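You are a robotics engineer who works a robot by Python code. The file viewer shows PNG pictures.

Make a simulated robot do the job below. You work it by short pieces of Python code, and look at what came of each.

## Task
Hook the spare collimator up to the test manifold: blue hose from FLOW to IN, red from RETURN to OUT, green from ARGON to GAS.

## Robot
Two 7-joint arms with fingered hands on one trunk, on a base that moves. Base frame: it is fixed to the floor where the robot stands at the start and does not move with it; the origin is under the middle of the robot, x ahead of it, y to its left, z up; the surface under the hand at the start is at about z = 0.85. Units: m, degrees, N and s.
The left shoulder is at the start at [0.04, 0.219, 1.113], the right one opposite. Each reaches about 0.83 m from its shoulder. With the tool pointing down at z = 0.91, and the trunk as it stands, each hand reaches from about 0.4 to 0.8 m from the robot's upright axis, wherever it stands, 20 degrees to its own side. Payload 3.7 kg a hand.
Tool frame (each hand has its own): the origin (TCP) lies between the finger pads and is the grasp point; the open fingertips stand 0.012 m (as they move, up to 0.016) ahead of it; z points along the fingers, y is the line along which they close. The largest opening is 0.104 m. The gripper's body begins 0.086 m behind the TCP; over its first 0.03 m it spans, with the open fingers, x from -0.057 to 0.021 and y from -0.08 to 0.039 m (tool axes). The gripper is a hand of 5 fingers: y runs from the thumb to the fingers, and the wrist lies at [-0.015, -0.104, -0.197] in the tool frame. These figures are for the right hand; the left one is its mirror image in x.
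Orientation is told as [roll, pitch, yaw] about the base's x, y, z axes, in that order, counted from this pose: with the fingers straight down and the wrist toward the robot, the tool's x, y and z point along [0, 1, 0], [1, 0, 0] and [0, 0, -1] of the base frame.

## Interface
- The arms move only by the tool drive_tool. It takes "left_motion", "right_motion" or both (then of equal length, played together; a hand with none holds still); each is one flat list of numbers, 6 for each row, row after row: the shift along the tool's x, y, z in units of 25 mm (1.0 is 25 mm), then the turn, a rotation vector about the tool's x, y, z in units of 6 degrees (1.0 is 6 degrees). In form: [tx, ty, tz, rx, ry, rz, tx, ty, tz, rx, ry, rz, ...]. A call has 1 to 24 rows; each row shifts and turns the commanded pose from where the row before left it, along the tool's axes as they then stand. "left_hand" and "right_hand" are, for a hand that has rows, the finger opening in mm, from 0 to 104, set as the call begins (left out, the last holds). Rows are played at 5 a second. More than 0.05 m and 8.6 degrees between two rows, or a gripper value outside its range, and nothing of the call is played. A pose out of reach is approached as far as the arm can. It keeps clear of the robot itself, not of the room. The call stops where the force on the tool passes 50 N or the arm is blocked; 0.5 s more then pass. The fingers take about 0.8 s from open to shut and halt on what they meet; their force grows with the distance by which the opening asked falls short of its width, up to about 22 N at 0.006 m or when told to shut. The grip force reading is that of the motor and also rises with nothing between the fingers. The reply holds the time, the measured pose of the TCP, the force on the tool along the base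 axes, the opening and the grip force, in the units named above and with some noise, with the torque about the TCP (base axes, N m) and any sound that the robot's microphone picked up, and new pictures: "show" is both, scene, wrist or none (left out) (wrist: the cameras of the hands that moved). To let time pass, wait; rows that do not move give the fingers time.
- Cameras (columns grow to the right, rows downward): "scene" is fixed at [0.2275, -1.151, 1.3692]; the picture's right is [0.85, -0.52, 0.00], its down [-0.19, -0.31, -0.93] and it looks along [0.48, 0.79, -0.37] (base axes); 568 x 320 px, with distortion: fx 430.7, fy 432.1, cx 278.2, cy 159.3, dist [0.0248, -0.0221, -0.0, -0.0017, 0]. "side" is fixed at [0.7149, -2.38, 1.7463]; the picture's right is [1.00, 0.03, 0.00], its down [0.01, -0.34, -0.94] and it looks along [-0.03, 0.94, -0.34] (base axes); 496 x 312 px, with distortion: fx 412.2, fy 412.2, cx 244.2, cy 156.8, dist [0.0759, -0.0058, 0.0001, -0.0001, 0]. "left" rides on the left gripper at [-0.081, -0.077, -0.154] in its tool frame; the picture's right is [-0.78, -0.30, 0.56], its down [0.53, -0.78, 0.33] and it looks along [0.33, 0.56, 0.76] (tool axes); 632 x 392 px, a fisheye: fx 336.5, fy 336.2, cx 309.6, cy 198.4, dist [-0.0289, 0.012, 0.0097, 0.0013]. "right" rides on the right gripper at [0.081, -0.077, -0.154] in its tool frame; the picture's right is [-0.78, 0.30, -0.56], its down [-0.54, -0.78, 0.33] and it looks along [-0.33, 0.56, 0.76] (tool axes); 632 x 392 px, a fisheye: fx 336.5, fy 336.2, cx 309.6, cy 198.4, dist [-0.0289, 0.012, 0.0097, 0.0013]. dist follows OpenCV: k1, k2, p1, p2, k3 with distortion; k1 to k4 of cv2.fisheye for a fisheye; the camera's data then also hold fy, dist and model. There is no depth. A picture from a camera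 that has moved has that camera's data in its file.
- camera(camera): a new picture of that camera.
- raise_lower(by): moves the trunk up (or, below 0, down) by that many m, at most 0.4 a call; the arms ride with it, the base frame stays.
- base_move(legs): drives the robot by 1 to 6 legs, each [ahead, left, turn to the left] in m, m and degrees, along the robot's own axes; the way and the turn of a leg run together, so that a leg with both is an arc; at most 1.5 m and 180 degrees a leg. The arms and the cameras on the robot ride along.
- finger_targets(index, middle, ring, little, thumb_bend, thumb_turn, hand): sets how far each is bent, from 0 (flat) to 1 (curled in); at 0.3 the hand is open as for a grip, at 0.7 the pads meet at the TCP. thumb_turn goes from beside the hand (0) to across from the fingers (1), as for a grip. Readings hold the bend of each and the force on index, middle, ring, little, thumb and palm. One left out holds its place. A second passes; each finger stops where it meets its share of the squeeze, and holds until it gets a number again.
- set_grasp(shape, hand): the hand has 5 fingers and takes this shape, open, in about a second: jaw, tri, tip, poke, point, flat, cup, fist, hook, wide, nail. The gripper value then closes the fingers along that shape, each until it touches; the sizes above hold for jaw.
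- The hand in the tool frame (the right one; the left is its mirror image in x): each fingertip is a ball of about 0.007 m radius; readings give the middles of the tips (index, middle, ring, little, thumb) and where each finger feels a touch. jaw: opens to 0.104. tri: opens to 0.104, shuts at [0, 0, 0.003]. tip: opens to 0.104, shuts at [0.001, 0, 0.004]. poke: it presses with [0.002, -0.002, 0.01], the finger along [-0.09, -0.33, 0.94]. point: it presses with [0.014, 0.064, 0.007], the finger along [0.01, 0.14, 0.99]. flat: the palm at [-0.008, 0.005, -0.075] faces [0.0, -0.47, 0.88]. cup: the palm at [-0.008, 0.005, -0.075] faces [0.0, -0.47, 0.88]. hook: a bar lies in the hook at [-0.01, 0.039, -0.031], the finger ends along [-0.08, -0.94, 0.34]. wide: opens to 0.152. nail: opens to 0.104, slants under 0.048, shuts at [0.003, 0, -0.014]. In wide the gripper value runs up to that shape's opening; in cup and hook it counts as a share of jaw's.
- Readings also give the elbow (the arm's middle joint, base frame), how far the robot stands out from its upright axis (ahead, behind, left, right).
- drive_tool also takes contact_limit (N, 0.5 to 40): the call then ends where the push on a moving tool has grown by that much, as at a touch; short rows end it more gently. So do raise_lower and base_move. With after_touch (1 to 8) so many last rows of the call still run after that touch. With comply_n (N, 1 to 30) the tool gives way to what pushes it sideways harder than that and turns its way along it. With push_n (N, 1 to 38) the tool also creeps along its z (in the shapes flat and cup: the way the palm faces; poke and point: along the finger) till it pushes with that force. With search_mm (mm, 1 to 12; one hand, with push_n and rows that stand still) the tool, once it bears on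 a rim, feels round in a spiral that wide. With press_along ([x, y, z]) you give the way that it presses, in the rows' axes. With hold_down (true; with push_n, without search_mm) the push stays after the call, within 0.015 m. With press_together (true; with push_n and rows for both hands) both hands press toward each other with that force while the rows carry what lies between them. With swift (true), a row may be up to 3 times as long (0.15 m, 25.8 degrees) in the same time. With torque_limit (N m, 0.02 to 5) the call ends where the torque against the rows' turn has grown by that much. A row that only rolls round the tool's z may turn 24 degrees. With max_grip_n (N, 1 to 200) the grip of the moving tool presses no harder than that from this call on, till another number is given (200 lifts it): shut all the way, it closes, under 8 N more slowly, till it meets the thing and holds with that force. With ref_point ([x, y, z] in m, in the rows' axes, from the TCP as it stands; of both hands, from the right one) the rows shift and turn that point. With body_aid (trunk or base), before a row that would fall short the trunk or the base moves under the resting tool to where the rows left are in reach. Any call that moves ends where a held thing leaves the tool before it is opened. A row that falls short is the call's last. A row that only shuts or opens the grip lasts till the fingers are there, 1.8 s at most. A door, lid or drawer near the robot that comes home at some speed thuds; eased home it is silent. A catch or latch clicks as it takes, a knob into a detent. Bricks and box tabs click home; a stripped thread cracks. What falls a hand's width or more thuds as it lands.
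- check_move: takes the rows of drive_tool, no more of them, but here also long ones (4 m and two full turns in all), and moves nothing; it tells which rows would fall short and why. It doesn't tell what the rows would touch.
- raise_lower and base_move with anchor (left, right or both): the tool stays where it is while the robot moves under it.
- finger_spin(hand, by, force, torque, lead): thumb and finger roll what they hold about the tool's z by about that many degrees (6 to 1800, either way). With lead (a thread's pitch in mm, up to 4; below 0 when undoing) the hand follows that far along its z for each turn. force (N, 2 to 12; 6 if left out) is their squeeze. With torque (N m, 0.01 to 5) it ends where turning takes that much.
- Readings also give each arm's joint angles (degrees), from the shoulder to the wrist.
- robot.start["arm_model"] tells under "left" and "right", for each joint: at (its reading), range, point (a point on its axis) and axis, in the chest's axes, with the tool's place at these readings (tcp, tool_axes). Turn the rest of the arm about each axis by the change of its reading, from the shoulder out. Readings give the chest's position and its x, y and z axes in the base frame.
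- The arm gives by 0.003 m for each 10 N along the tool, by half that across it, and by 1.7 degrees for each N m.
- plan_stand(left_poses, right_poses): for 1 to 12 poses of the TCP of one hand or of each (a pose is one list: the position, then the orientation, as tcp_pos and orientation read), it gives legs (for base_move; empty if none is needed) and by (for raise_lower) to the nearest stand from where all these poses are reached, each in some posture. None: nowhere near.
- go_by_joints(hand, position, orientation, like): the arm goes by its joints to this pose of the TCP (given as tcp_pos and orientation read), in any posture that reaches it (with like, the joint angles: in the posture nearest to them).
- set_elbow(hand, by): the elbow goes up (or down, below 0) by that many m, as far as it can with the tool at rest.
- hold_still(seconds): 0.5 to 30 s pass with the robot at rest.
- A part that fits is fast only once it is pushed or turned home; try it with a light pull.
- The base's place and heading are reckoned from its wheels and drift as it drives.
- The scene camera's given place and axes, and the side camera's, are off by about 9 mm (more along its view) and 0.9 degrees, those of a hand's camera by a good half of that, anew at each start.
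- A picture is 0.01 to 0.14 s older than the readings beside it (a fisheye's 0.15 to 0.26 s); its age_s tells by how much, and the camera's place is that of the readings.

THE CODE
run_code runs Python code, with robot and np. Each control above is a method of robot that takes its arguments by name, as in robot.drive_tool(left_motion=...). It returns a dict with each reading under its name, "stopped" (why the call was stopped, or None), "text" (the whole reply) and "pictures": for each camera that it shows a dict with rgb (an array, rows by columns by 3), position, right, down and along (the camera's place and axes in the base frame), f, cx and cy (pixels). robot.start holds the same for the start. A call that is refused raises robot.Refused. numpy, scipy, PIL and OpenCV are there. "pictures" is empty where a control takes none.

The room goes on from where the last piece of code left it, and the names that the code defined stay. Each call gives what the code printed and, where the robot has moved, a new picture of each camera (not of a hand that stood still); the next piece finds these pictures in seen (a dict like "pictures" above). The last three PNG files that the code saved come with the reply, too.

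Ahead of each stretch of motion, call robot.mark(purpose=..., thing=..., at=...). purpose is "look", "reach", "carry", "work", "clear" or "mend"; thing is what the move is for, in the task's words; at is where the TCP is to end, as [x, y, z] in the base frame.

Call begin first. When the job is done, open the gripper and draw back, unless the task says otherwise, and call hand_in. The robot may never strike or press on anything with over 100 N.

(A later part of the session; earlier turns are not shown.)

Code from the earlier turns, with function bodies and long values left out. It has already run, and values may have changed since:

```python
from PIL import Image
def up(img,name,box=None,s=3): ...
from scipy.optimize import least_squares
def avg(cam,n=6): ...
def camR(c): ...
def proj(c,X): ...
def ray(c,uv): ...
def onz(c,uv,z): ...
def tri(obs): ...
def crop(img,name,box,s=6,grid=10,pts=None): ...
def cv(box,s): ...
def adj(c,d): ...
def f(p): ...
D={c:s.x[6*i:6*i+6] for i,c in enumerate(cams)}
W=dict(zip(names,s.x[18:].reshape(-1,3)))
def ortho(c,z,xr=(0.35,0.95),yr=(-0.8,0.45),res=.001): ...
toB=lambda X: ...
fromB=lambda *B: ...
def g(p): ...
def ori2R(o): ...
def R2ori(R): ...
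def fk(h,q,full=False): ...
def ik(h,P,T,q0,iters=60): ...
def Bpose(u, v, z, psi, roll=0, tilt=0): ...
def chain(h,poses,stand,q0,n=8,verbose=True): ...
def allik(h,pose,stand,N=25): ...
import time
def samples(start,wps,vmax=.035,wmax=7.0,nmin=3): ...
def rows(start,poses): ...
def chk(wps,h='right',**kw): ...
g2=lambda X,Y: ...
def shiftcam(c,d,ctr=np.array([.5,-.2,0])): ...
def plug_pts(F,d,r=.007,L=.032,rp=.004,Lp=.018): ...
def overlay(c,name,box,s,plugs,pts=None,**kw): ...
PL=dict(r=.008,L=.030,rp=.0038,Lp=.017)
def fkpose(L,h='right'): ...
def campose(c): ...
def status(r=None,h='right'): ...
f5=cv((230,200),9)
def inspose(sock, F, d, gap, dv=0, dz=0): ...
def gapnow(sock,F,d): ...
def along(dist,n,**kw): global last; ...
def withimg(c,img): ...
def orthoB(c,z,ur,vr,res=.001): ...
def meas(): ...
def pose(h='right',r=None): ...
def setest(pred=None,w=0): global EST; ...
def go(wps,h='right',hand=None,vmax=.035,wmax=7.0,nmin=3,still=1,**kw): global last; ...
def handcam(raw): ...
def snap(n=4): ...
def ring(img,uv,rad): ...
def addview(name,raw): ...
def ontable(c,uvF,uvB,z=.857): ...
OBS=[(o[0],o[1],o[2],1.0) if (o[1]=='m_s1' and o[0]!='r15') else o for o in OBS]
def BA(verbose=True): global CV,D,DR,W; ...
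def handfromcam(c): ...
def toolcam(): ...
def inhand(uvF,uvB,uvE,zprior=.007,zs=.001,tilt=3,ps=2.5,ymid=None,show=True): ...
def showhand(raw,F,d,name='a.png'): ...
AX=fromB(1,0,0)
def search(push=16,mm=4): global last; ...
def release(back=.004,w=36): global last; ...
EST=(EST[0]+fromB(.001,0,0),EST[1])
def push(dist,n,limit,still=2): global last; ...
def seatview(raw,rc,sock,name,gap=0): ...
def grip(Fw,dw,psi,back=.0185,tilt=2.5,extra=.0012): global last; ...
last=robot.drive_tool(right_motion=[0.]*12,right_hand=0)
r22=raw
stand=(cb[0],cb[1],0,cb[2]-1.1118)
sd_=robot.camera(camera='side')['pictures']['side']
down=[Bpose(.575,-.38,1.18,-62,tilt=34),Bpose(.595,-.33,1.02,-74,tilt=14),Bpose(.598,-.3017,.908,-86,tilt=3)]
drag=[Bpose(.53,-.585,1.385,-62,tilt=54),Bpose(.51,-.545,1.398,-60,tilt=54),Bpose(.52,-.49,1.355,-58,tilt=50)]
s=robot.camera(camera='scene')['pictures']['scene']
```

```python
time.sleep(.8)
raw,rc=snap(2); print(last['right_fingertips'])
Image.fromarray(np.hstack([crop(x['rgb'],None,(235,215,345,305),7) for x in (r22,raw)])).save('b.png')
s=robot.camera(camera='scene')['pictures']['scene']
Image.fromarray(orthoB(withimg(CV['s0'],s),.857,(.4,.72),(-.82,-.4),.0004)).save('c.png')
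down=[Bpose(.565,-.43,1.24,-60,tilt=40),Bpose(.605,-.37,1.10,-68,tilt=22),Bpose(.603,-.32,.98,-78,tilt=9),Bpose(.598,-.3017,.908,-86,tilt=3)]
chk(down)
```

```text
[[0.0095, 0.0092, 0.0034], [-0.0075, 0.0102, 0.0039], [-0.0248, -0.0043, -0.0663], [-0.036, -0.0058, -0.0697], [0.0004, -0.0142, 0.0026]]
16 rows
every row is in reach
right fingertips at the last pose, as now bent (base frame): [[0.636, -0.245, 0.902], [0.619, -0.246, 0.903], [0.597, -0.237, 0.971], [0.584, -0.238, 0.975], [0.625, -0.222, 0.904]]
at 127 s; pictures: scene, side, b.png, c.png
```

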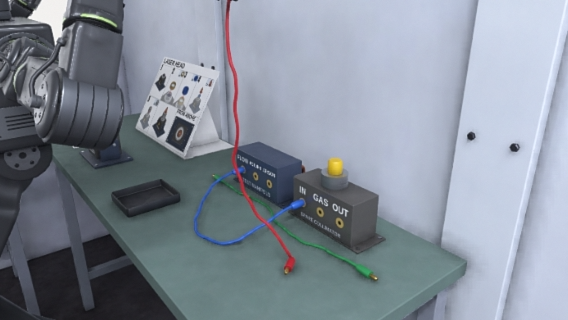

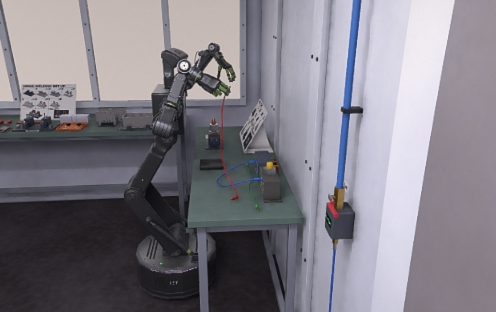

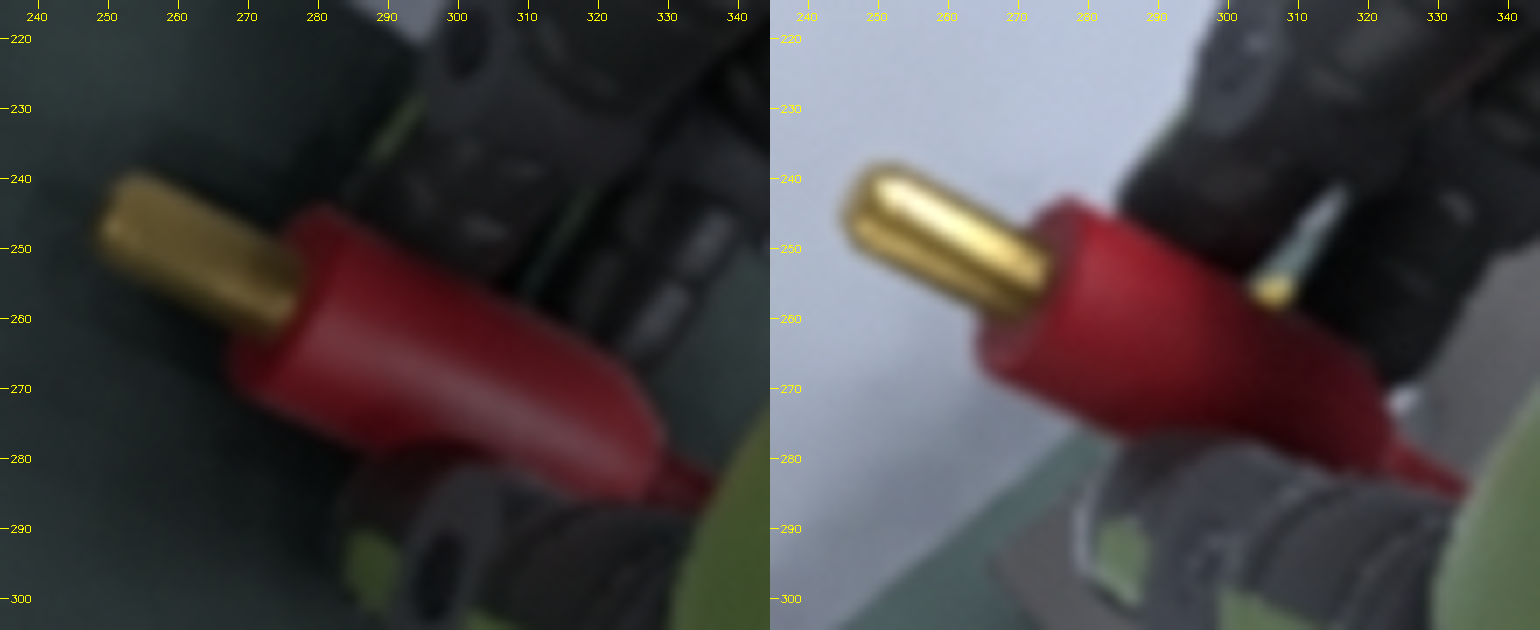

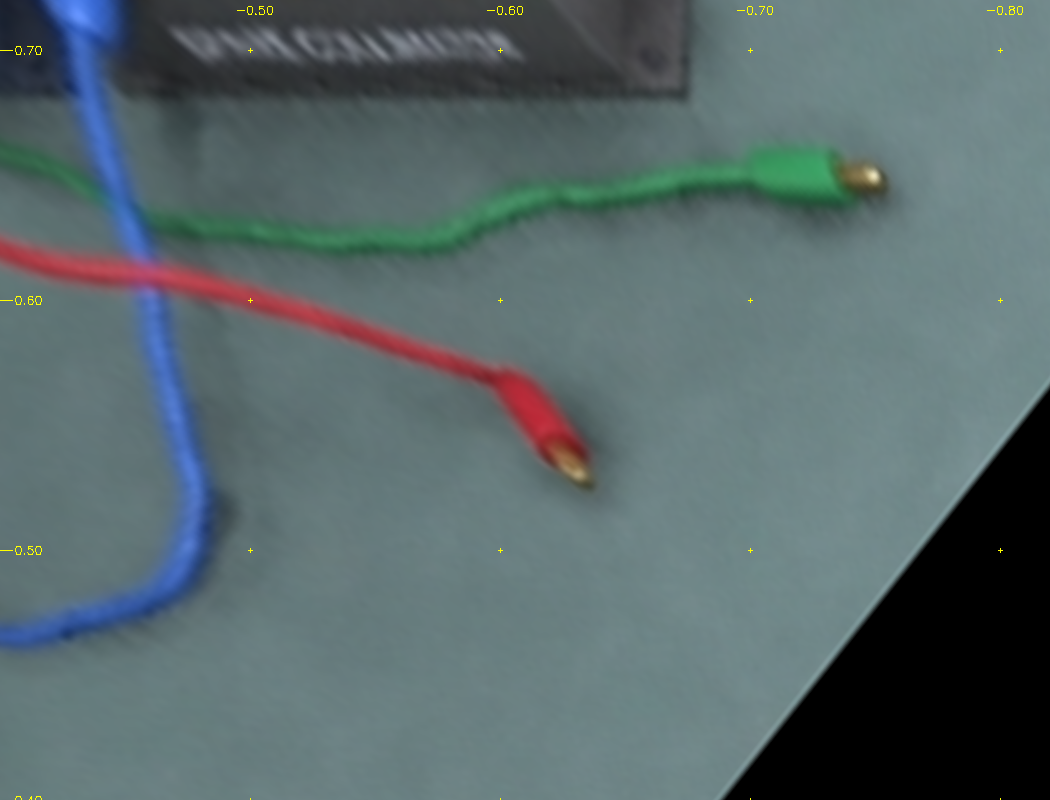

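```python
go(down,vmax=.022,still=2)
time.sleep(1.0)
raw,rc=snap(); r23=raw; L23=last
crop(raw['rgb'],'a.png',(40,20,380,392),3,20,proj(rc,[W[k] for k in ['FLOW','RETURN','ARGON','m_s1','m_s2']]))
crop(raw['rgb'],'b.png',(230,200,370,330),9); print(last['right_fingertips'])
s=robot.camera(camera='scene')['pictures']['scene']
Image.fromarray(orthoB(withimg(CV['s0'],s),.857,(.35,.72),(-.82,-.1),.0006)).save('c.png')
```

```text
right B [ 0.5974 -0.3026  0.9072] ori [3.1, 0.4, -86.2] F [ 0.5 -0.1  0.5] w 0.0067 gf 14.9 ff [8.2, 8.2, 0.0, 0.0, 15.7, 0.1] q [  93.   38. -117.  116. -111.  101.  -12.] stop None t 133.2
  > right_touch: [[0.009, 0.0054, 0.0043], [-0.0075, 0.0074, 0.0036], -, -, [-0.0008, -0.0094, 0.0036]]
[[0.009, 0.01, 0.0044], [-0.0086, 0.0105, 0.004], [-0.0248, -0.0043, -0.0663], [-0.036, -0.0058, -0.0697], [-0.0015, -0.0133, 0.0031]]
at 133 s; pictures: scene, right, side, a.png, b.png, c.png
```

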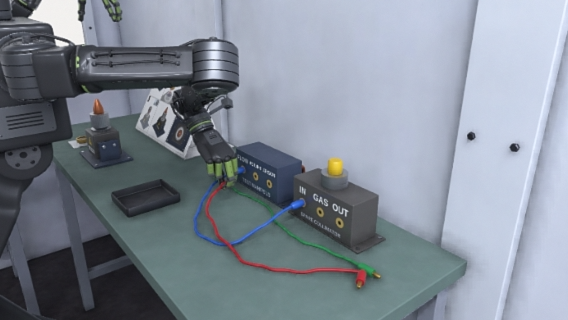

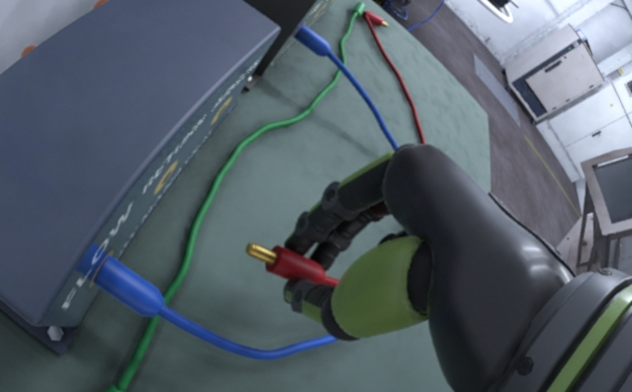

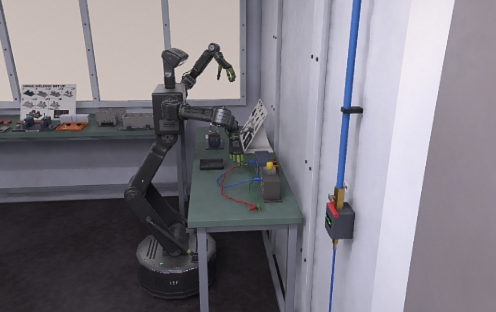

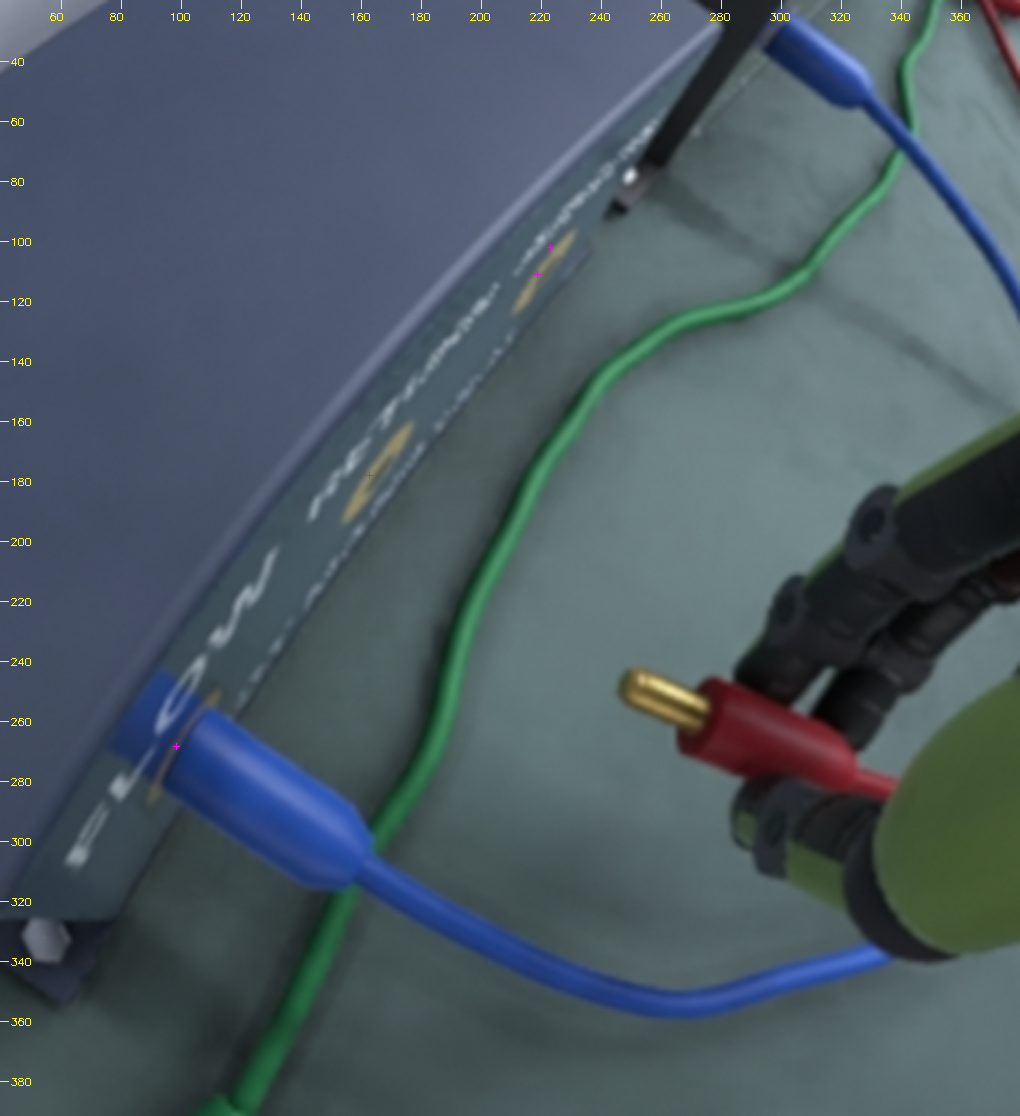

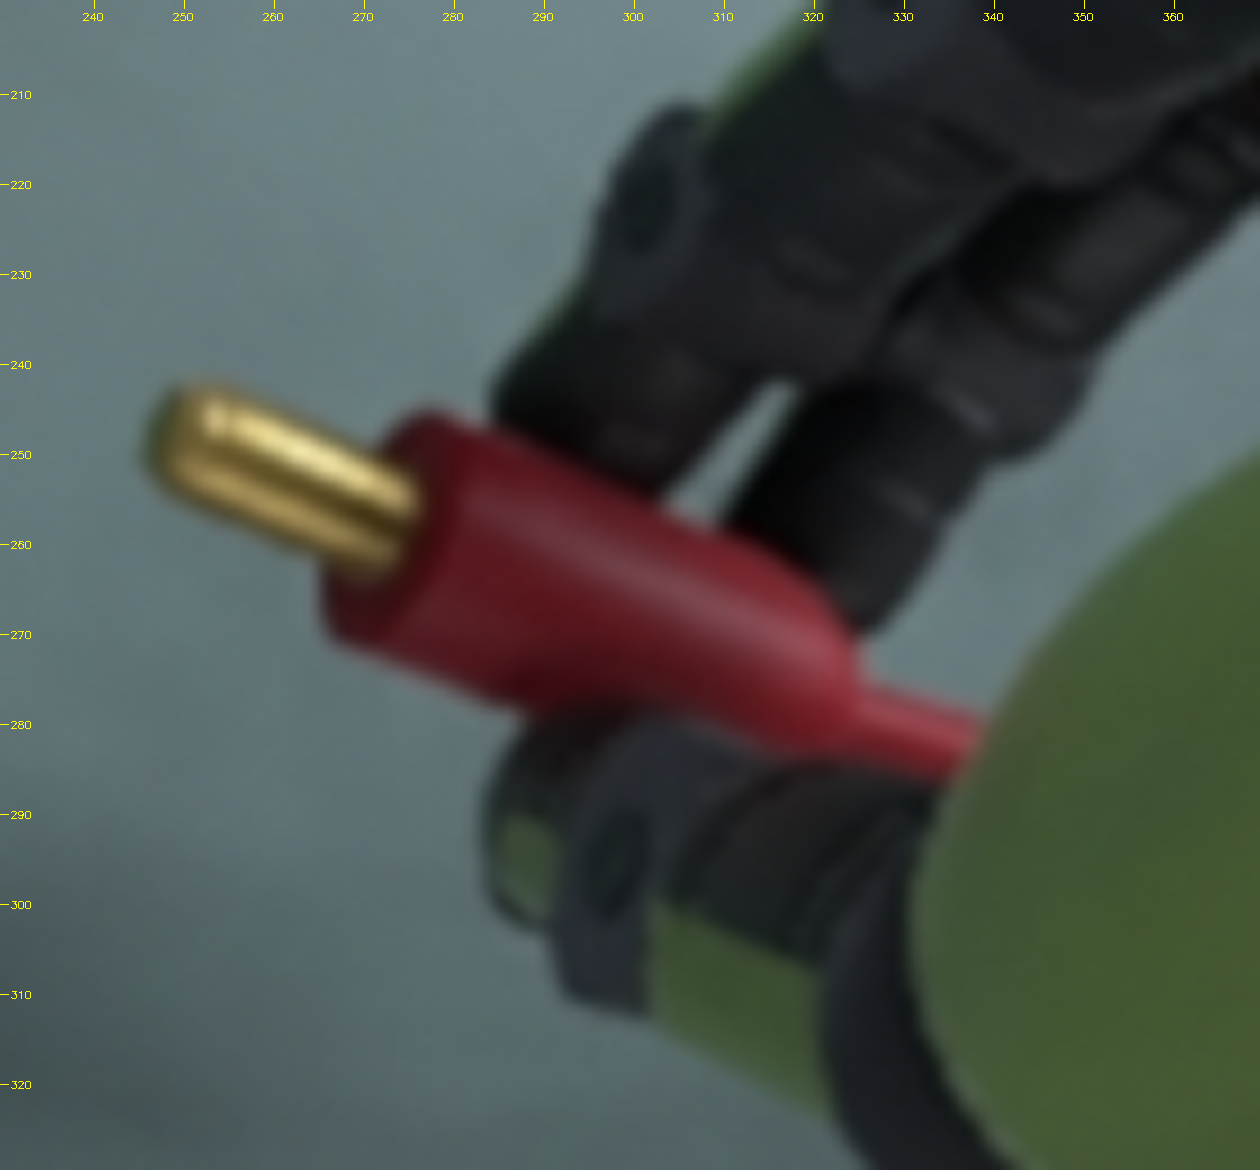

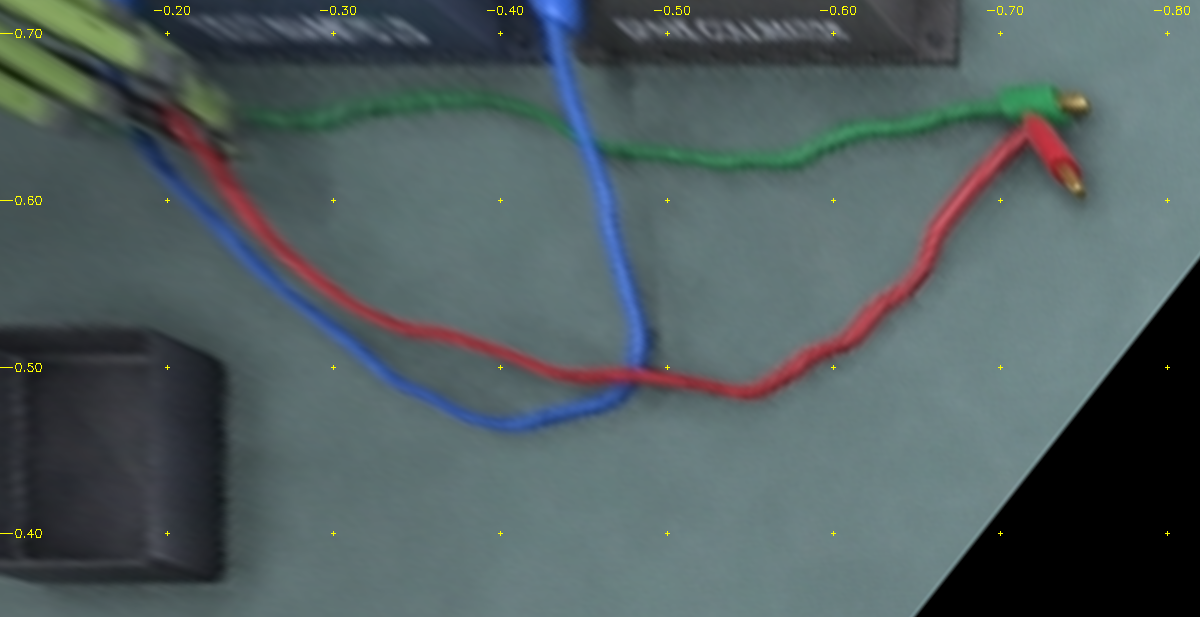

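```python
robot.mark(purpose='mend',thing='red hose, draw its free plug clear of the green one',at=[float(x) for x in fromB(.53,-.115,.955)])
wp=[Bpose(.575,-.27,.945,-80,tilt=5),Bpose(.53,-.115,.955,-62,tilt=5)]
chk(wp)
go(wp,vmax=.018,still=1)
time.sleep(1.0)
s=robot.camera(camera='scene')['pictures']['scene']
Image.fromarray(orthoB(withimg(CV['s0'],s),.857,(.35,.72),(-.82,-.1),.0006)).save('c.png')
```

```text
8 rows
every row is in reach
right fingertips at the last pose, as now bent (base frame): [[0.551, -0.06, 0.951], [0.536, -0.07, 0.949], [0.51, -0.07, 1.018], [0.499, -0.076, 1.021], [0.529, -0.046, 0.951]]
right B [ 0.5295 -0.1151  0.9544] ori [4.4, -0.1, -61.7] F [ 0.3 -1.4 -0.7] w 0.0077 gf 14.9 ff [8.8, 8.6, 0.0, 0.0, 16.2, 0.1] q [ 103.    4. -116.  122.  -97.   99.    0.] stop None t 136.5
  > right_touch: [[0.0091, 0.0043, 0.0044], [-0.0063, 0.0071, 0.0045], -, -, [0.0006, -0.0094, 0.0027]]
at 136 s; pictures: scene, right, side, c.png
```

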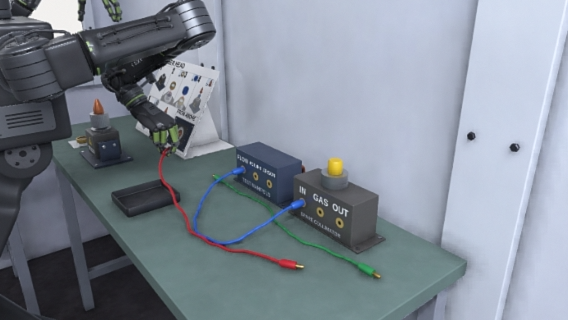

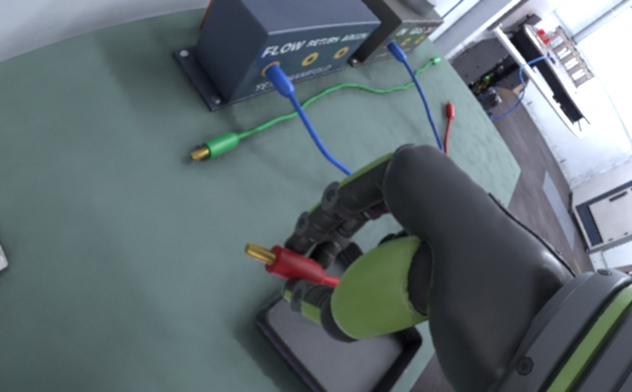

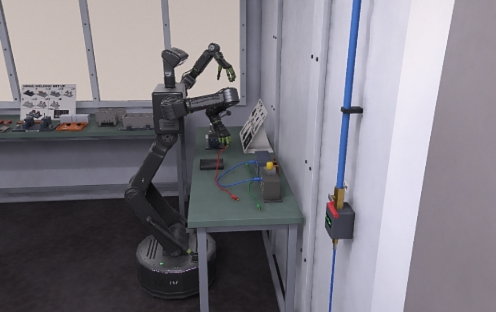

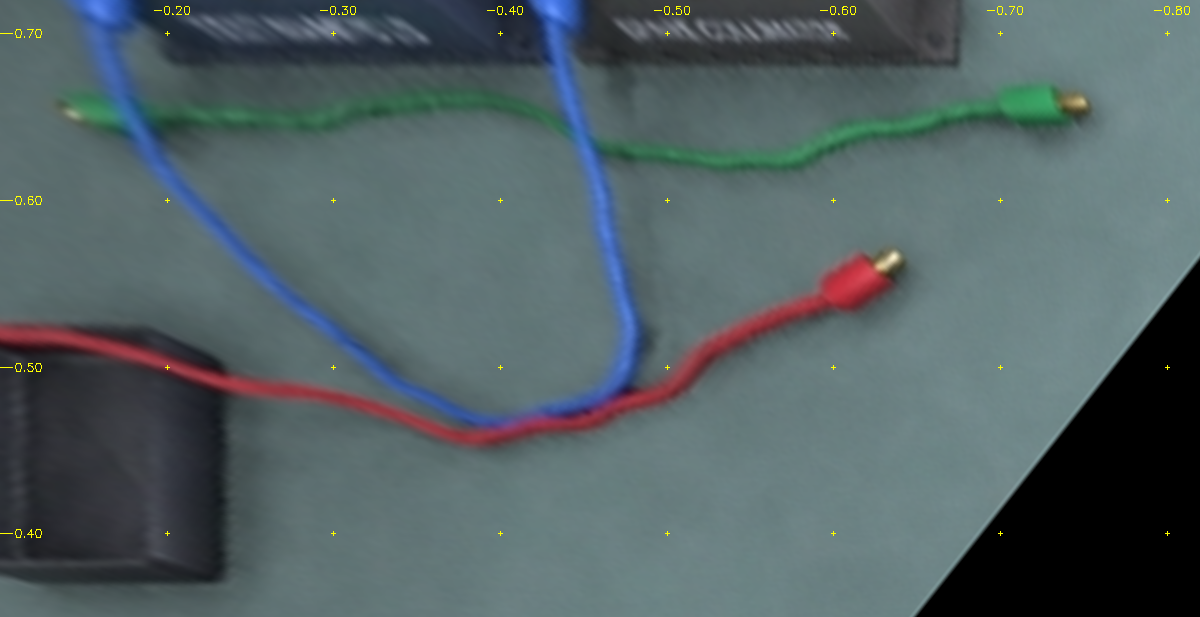

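```python
raw,rc=snap(); addview('r24',raw)
for k in ['RETURN','ARGON']:
    p=proj(rc,W[k])[0]; q=ring(raw['rgb'],p,13); print(k,np.round(p,1),np.round(q,1)); OBS.append(('r24',k,q,.4))
robot.mark(purpose='carry',thing='red hose to RETURN',at=[float(x) for x in fromB(.67,-.3017,.904)])
go([Bpose(.575,-.25,.955,-80,tilt=4),Bpose(.598,-.303,.906,-91,tilt=3)],vmax=.018,still=2)
time.sleep(.5)
raw,rc=snap(); r25=raw; L25=last
crop(raw['rgb'],'a.png',(40,20,380,392),3,20,proj(rc,[W[k] for k in ['FLOW','RETURN','ARGON','m_s1']]))
crop(raw['rgb'],'b.png',(230,200,370,330),9); print(last['right_fingertips'])
s=robot.camera(camera='scene')['pictures']['scene']
Image.fromarray(orthoB(withimg(CV['s0'],s),.857,(.35,.72),(-.82,-.1),.0006)).save('c.png')
```

```text
RETURN [309.4  59. ] [309.5  58.8]
ARGON [340.9  52.5] [340.8  52.2]
right B [ 0.598  -0.3019  0.9069] ori [3.3, -0.1, -90.8] F [-0.1  0.3 -0.1] w 0.0077 gf 15.1 ff [8.9, 8.1, 0.0, 0.0, 16.2, 0.0] q [ 102.   32. -128.  114. -102.   93.   -6.] stop None t 139.7
  > right_touch: [[0.0093, 0.0056, 0.0038], [-0.0063, 0.0069, 0.0043], -, -, [0.0008, -0.009, 0.004]]
[[0.009, 0.01, 0.0044], [-0.008, 0.01, 0.0032], [-0.0248, -0.0043, -0.0663], [-0.036, -0.0058, -0.0697], [0.0, -0.0137, 0.0035]]
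at 140 s; pictures: scene, right, side, a.png, b.png, c.png
```

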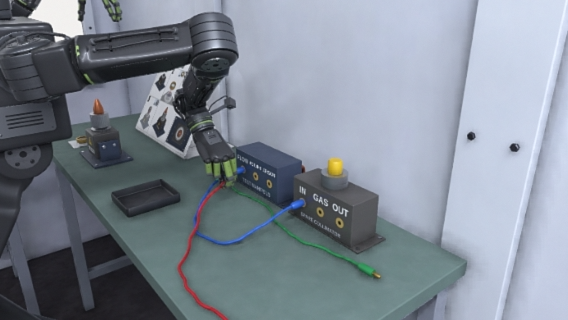

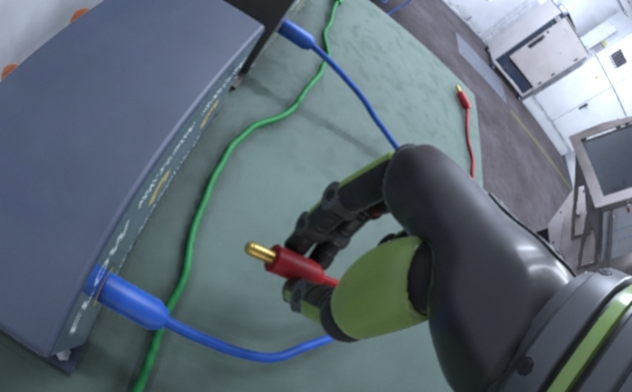

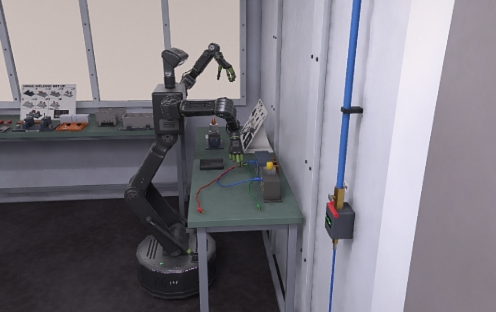

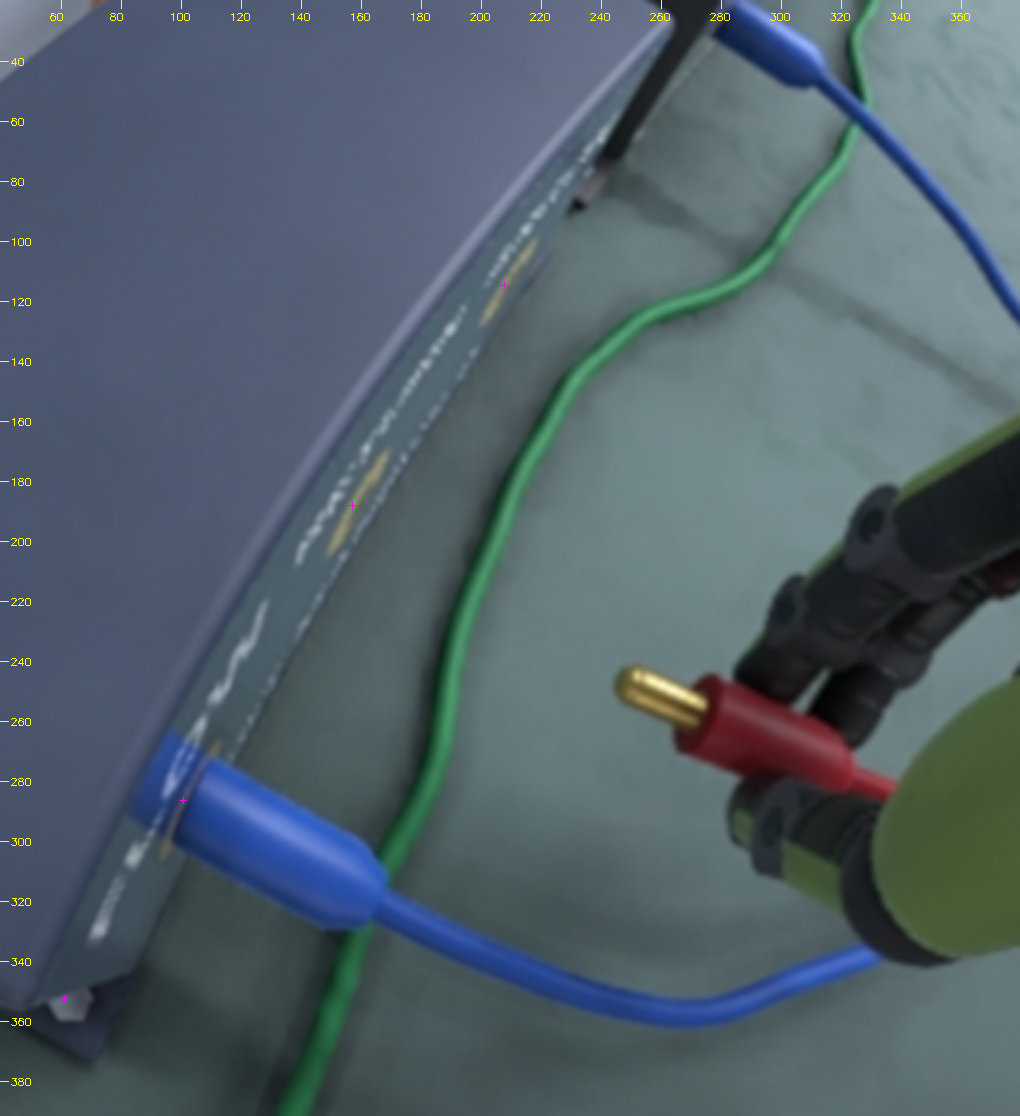

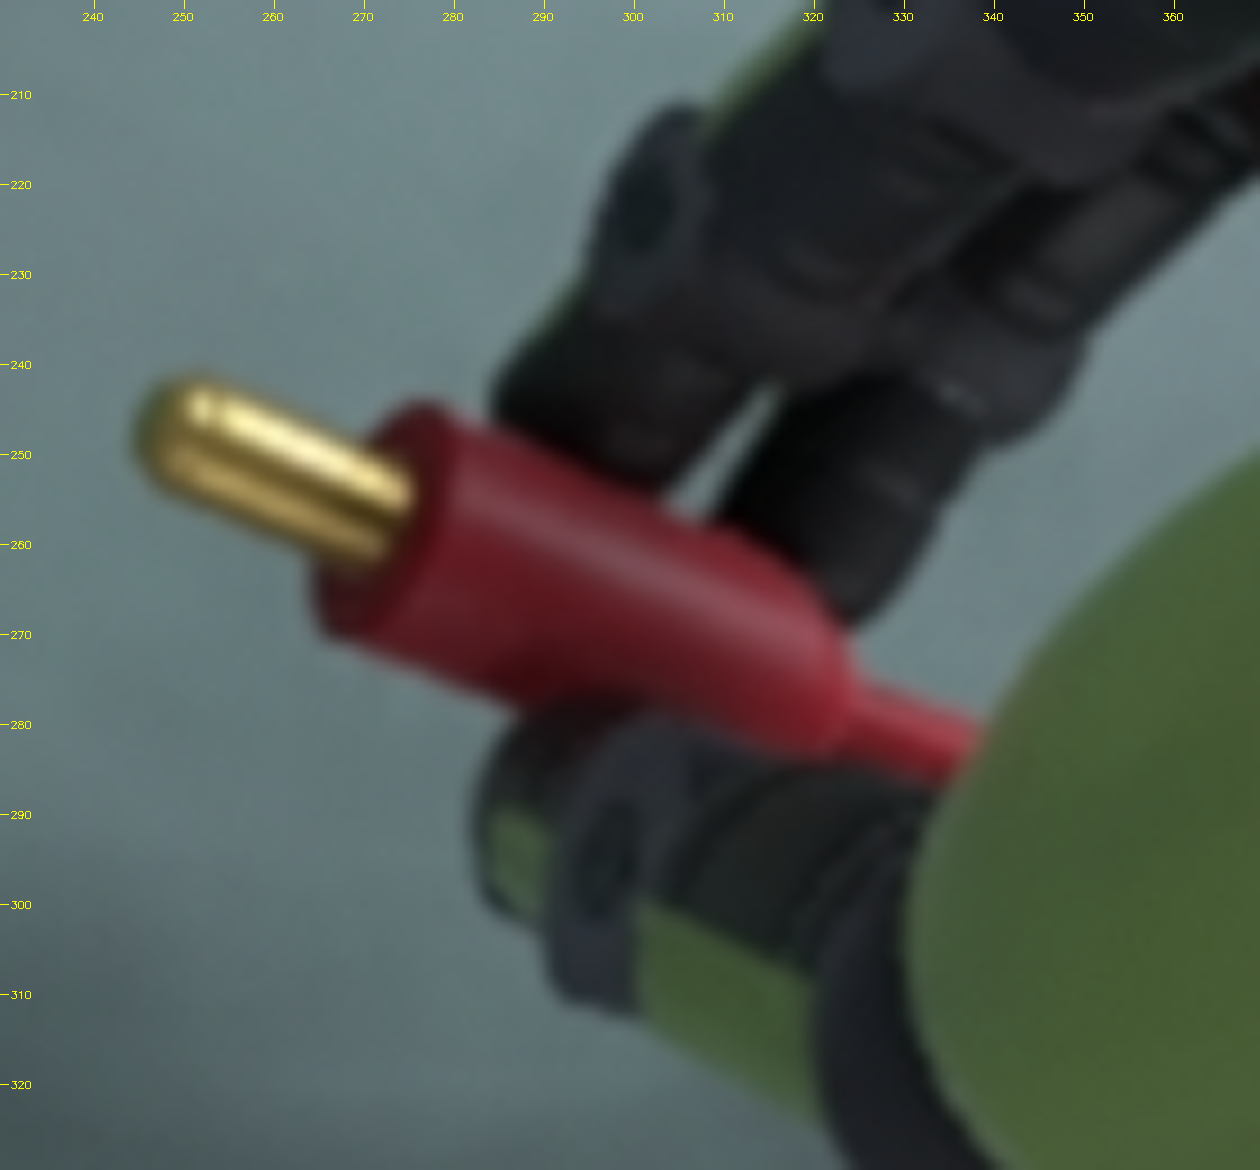

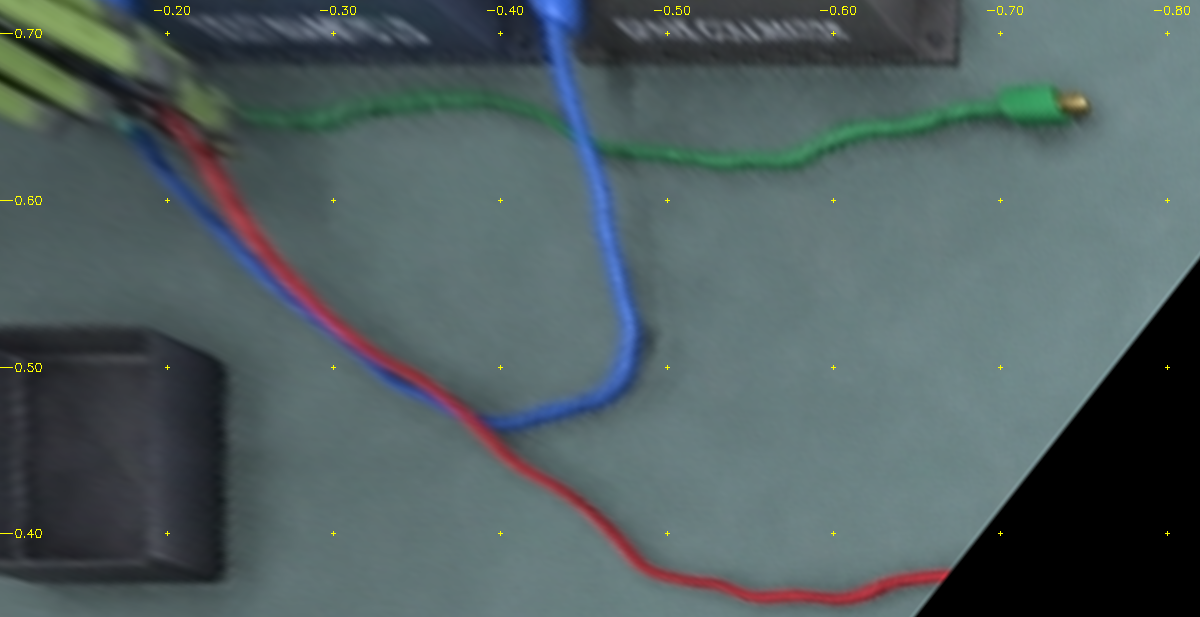

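```python
def pnp(raw,obs):
    global EST
    rc=handcam(raw)
    def g(p):
        c=adj(rc,p); return np.r_[np.concatenate([(proj(c,W[k])[0]-uv)/sg for k,uv,sg in obs]),p[:3]/.0009,p[3:]/.002]
    s=least_squares(g,np.zeros(6),x_scale=.001); c=adj(rc,s.x); old=EST; EST=handfromcam(c)
    print('pnp shift',toB(EST[0]-old[0]),np.round(s.fun,1)); return c
f12=cv((40,20),3)
pnp(r25,[('RETURN',f12(359,502),.6),('ARGON',f12(508,283),.6),('FLOW',f12(190,800),.8)])
inhand(f5(398,522),f5(222,418),f5(885,745),zprior=.005,zs=.0005,ps=.5,tilt=2.4,ymid=-.002)
F_,d_=inhand(f5(376,522),f5(195,435),f5(852,718),zprior=.0055,tilt=2.4,ymid=-.0019)
showhand(r25,F_,d_)
print(toB(onz(handcam(r25),(463,98),.857)))
```

```text
pnp shift [ 0.0007  0.0008 -0.0005] [-0.6  0.7  0.6  0.1 -0.4 -0.7 -1.   0.3 -0.3 -0.3 -0.3  0.2]
front [ 0.0189 -0.0027  0.0056] yaw -3.1 pitch 2.5 tip [ 0.0358 -0.0037  0.0064] [ 1.2 -0.8 -0.5  0.7 -1.1  0.2 -0.2  0.2  0.2]
front [ 0.0203 -0.0037  0.0059] yaw -6.8 pitch 0.8 tip [ 0.0372 -0.0057  0.0061] [ 0.6 -0.3 -0.8  0.2  0.2  0.3  0.1 -0.6  0.4]
[ 0.3895 -0.7332  0.857 ]
at 140 s; pictures: a.png
```

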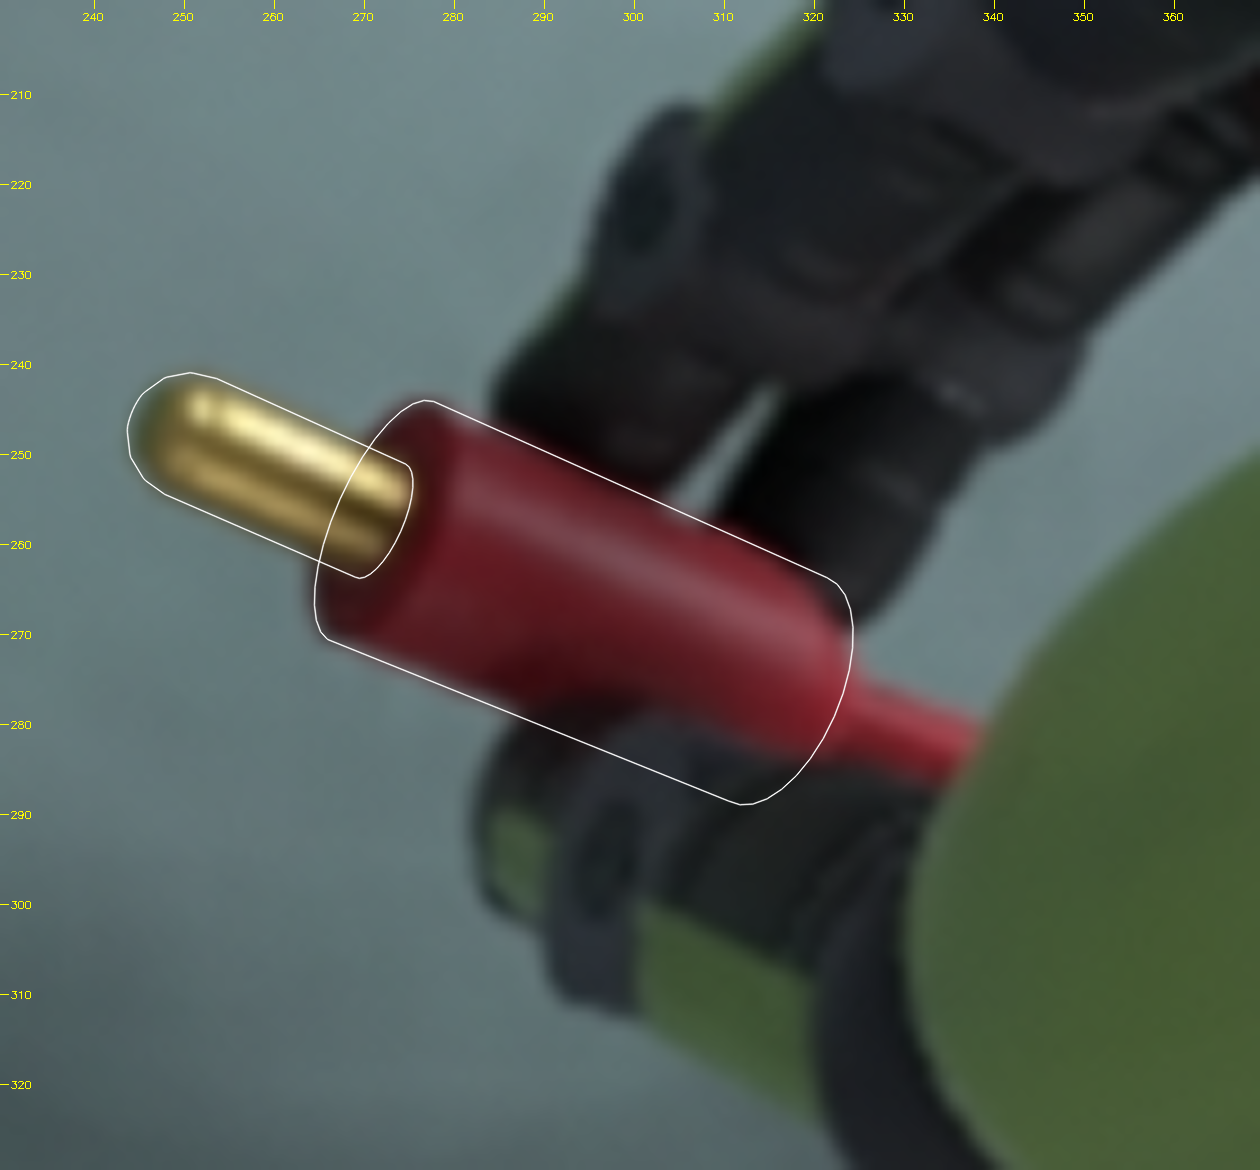

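```python
def feed(sock,dz=.001,dv=0):
    go([inspose(sock,F_,d_,.036,dv,dz),inspose(sock,F_,d_,.023,dv,dz)],vmax=.014,still=0); gapnow(sock,F_,d_)
    robot.mark(purpose='work',thing=THING+' into '+sock,at=[float(x) for x in inspose(sock,F_,d_,0)[0]])
    go([inspose(sock,F_,d_,.003,dv,dz)],vmax=.003,contact_limit=4.0,still=0); gapnow(sock,F_,d_)
THING='red hose'
feed('RETURN')
P,R=pose(); g=-(P+R@F_-W['RETURN'])@AX; print('gap',g)
if g>.011:
    search(11); gapnow('RETURN',F_,d_)
s=avg('scene',3); overlay(withimg(CV['s0'],s),'b.png',(225,155,275,195),20,[(W['RETURN'],AX)],**PL)
```

```text
right B [ 0.6462 -0.3036  0.9037] ori [0.8, 0.3, -97.1] F [ 0.1 -0.3  0.2] w 0.0077 gf 15.5 ff [9.0, 8.2, 0.0, 0.1, 16.3, 0.0] q [ 101.   29. -127.   99.  -96.   92.  -14.] stop None t 141.4
  > right_touch: [[0.0093, 0.006, 0.0034], [-0.0065, 0.0067, 0.0041], -, -, [0.0014, -0.008, 0.0034]]
front rel socket [-0.0244 -0.0007  0.0004] tip [-0.0074 -0.0008  0.0004]
right B [ 0.66   -0.3031  0.903 ] ori [0.6, -0.0, -96.7] F [-0.5  0.8  0.5] w 0.0062 gf 21.6 ff [11.0, 9.9, 0.0, 0.0, 21.2, 0.1] q [ 100.   27. -127.   95.  -96.   92.  -17.] stop stopped in row 7 (right hand): the force on the tool changed by as much as was asked; the commanded pose now lies on the row's line, as far along as the tool got t 143.3
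  > right_touch: [[0.0087, 0.0061, 0.0044], [-0.0089, 0.0067, 0.0038], -, -, [0.0001, -0.0092, 0.0031]]
front rel socket [-0.0106 -0.0001 -0.0004] tip [ 0.0064 -0.     -0.0004]
gap 0.010608766406257953
at 143 s; pictures: scene, right, side, b.png
```

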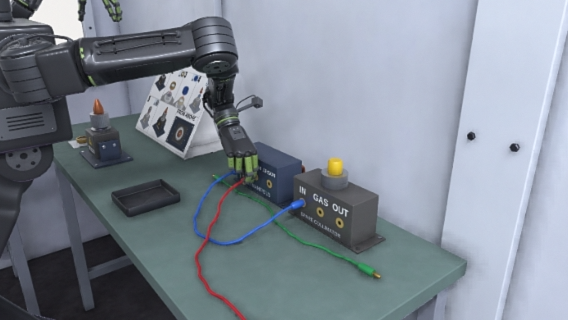

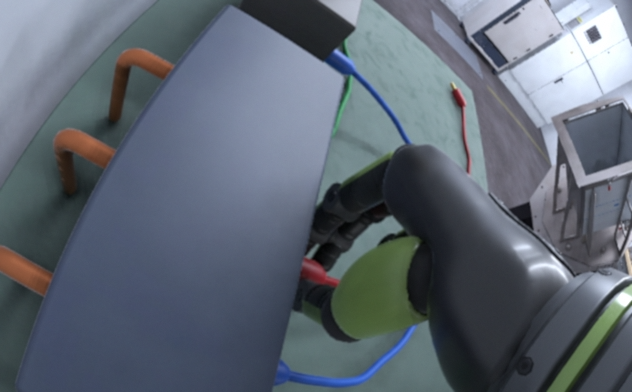

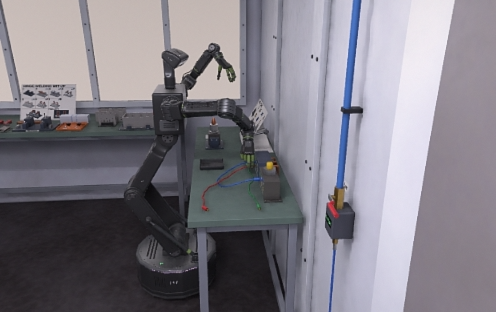

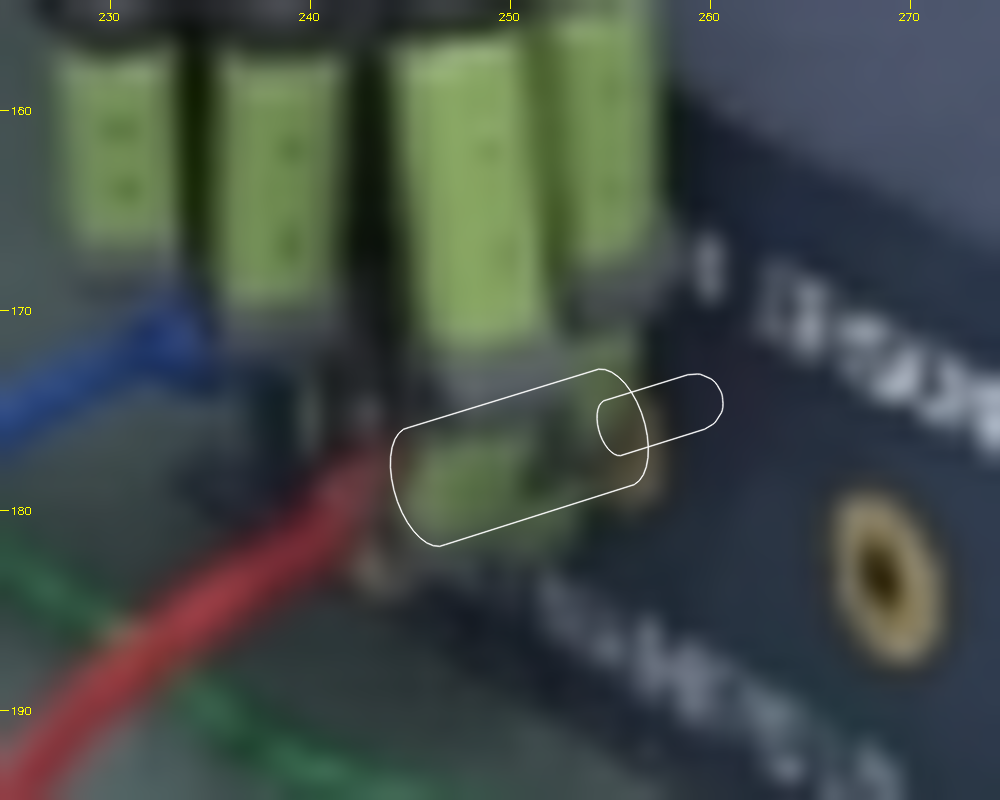

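```python
push(.024,7,26,2); gapnow('RETURN',F_,d_)
s=avg('scene',3); overlay(withimg(CV['s0'],s),'b.png',(225,155,275,195),20,[(W['RETURN'],AX)],proj(CV['s0'],[W['RETURN']-.036*AX]),**PL)
l=avg('left',3); overlay(adj(l,D['left']),'c.png',(420,0,480,40),14,[(W['RETURN'],AX),(W['FLOW'],AX)],**PL)
```

```text
right B [ 0.673  -0.3047  0.9052] ori [0.1, -0.3, -97.3] F [-18.8  -1.    2.8] w 0.0055 gf 21.7 ff [13.9, 10.5, 0.0, 0.0, 21.4, 0.0] q [  99.   26. -126.   90.  -94.   92.  -20.] stop None t 145.3
  > right_touch: [[0.0104, 0.0032, 0.005], [-0.0102, 0.0071, 0.0043], -, -, [-0.0054, -0.0088, 0.0023]]
[-17.95, -3.38, 3.09] [-0.0376  0.0241 -0.17  ] [[0.0119, 0.0076, 0.0042], [-0.0096, 0.0111, 0.0023], [-0.0248, -0.0043, -0.0663], [-0.036, -0.0058, -0.0697], [-0.0065, -0.0138, 0.003]]
front rel socket [ 0.0024 -0.0019  0.0016] tip [ 0.0194 -0.0021  0.0014]
at 145 s; pictures: scene, right, left, side, b.png, c.png
```

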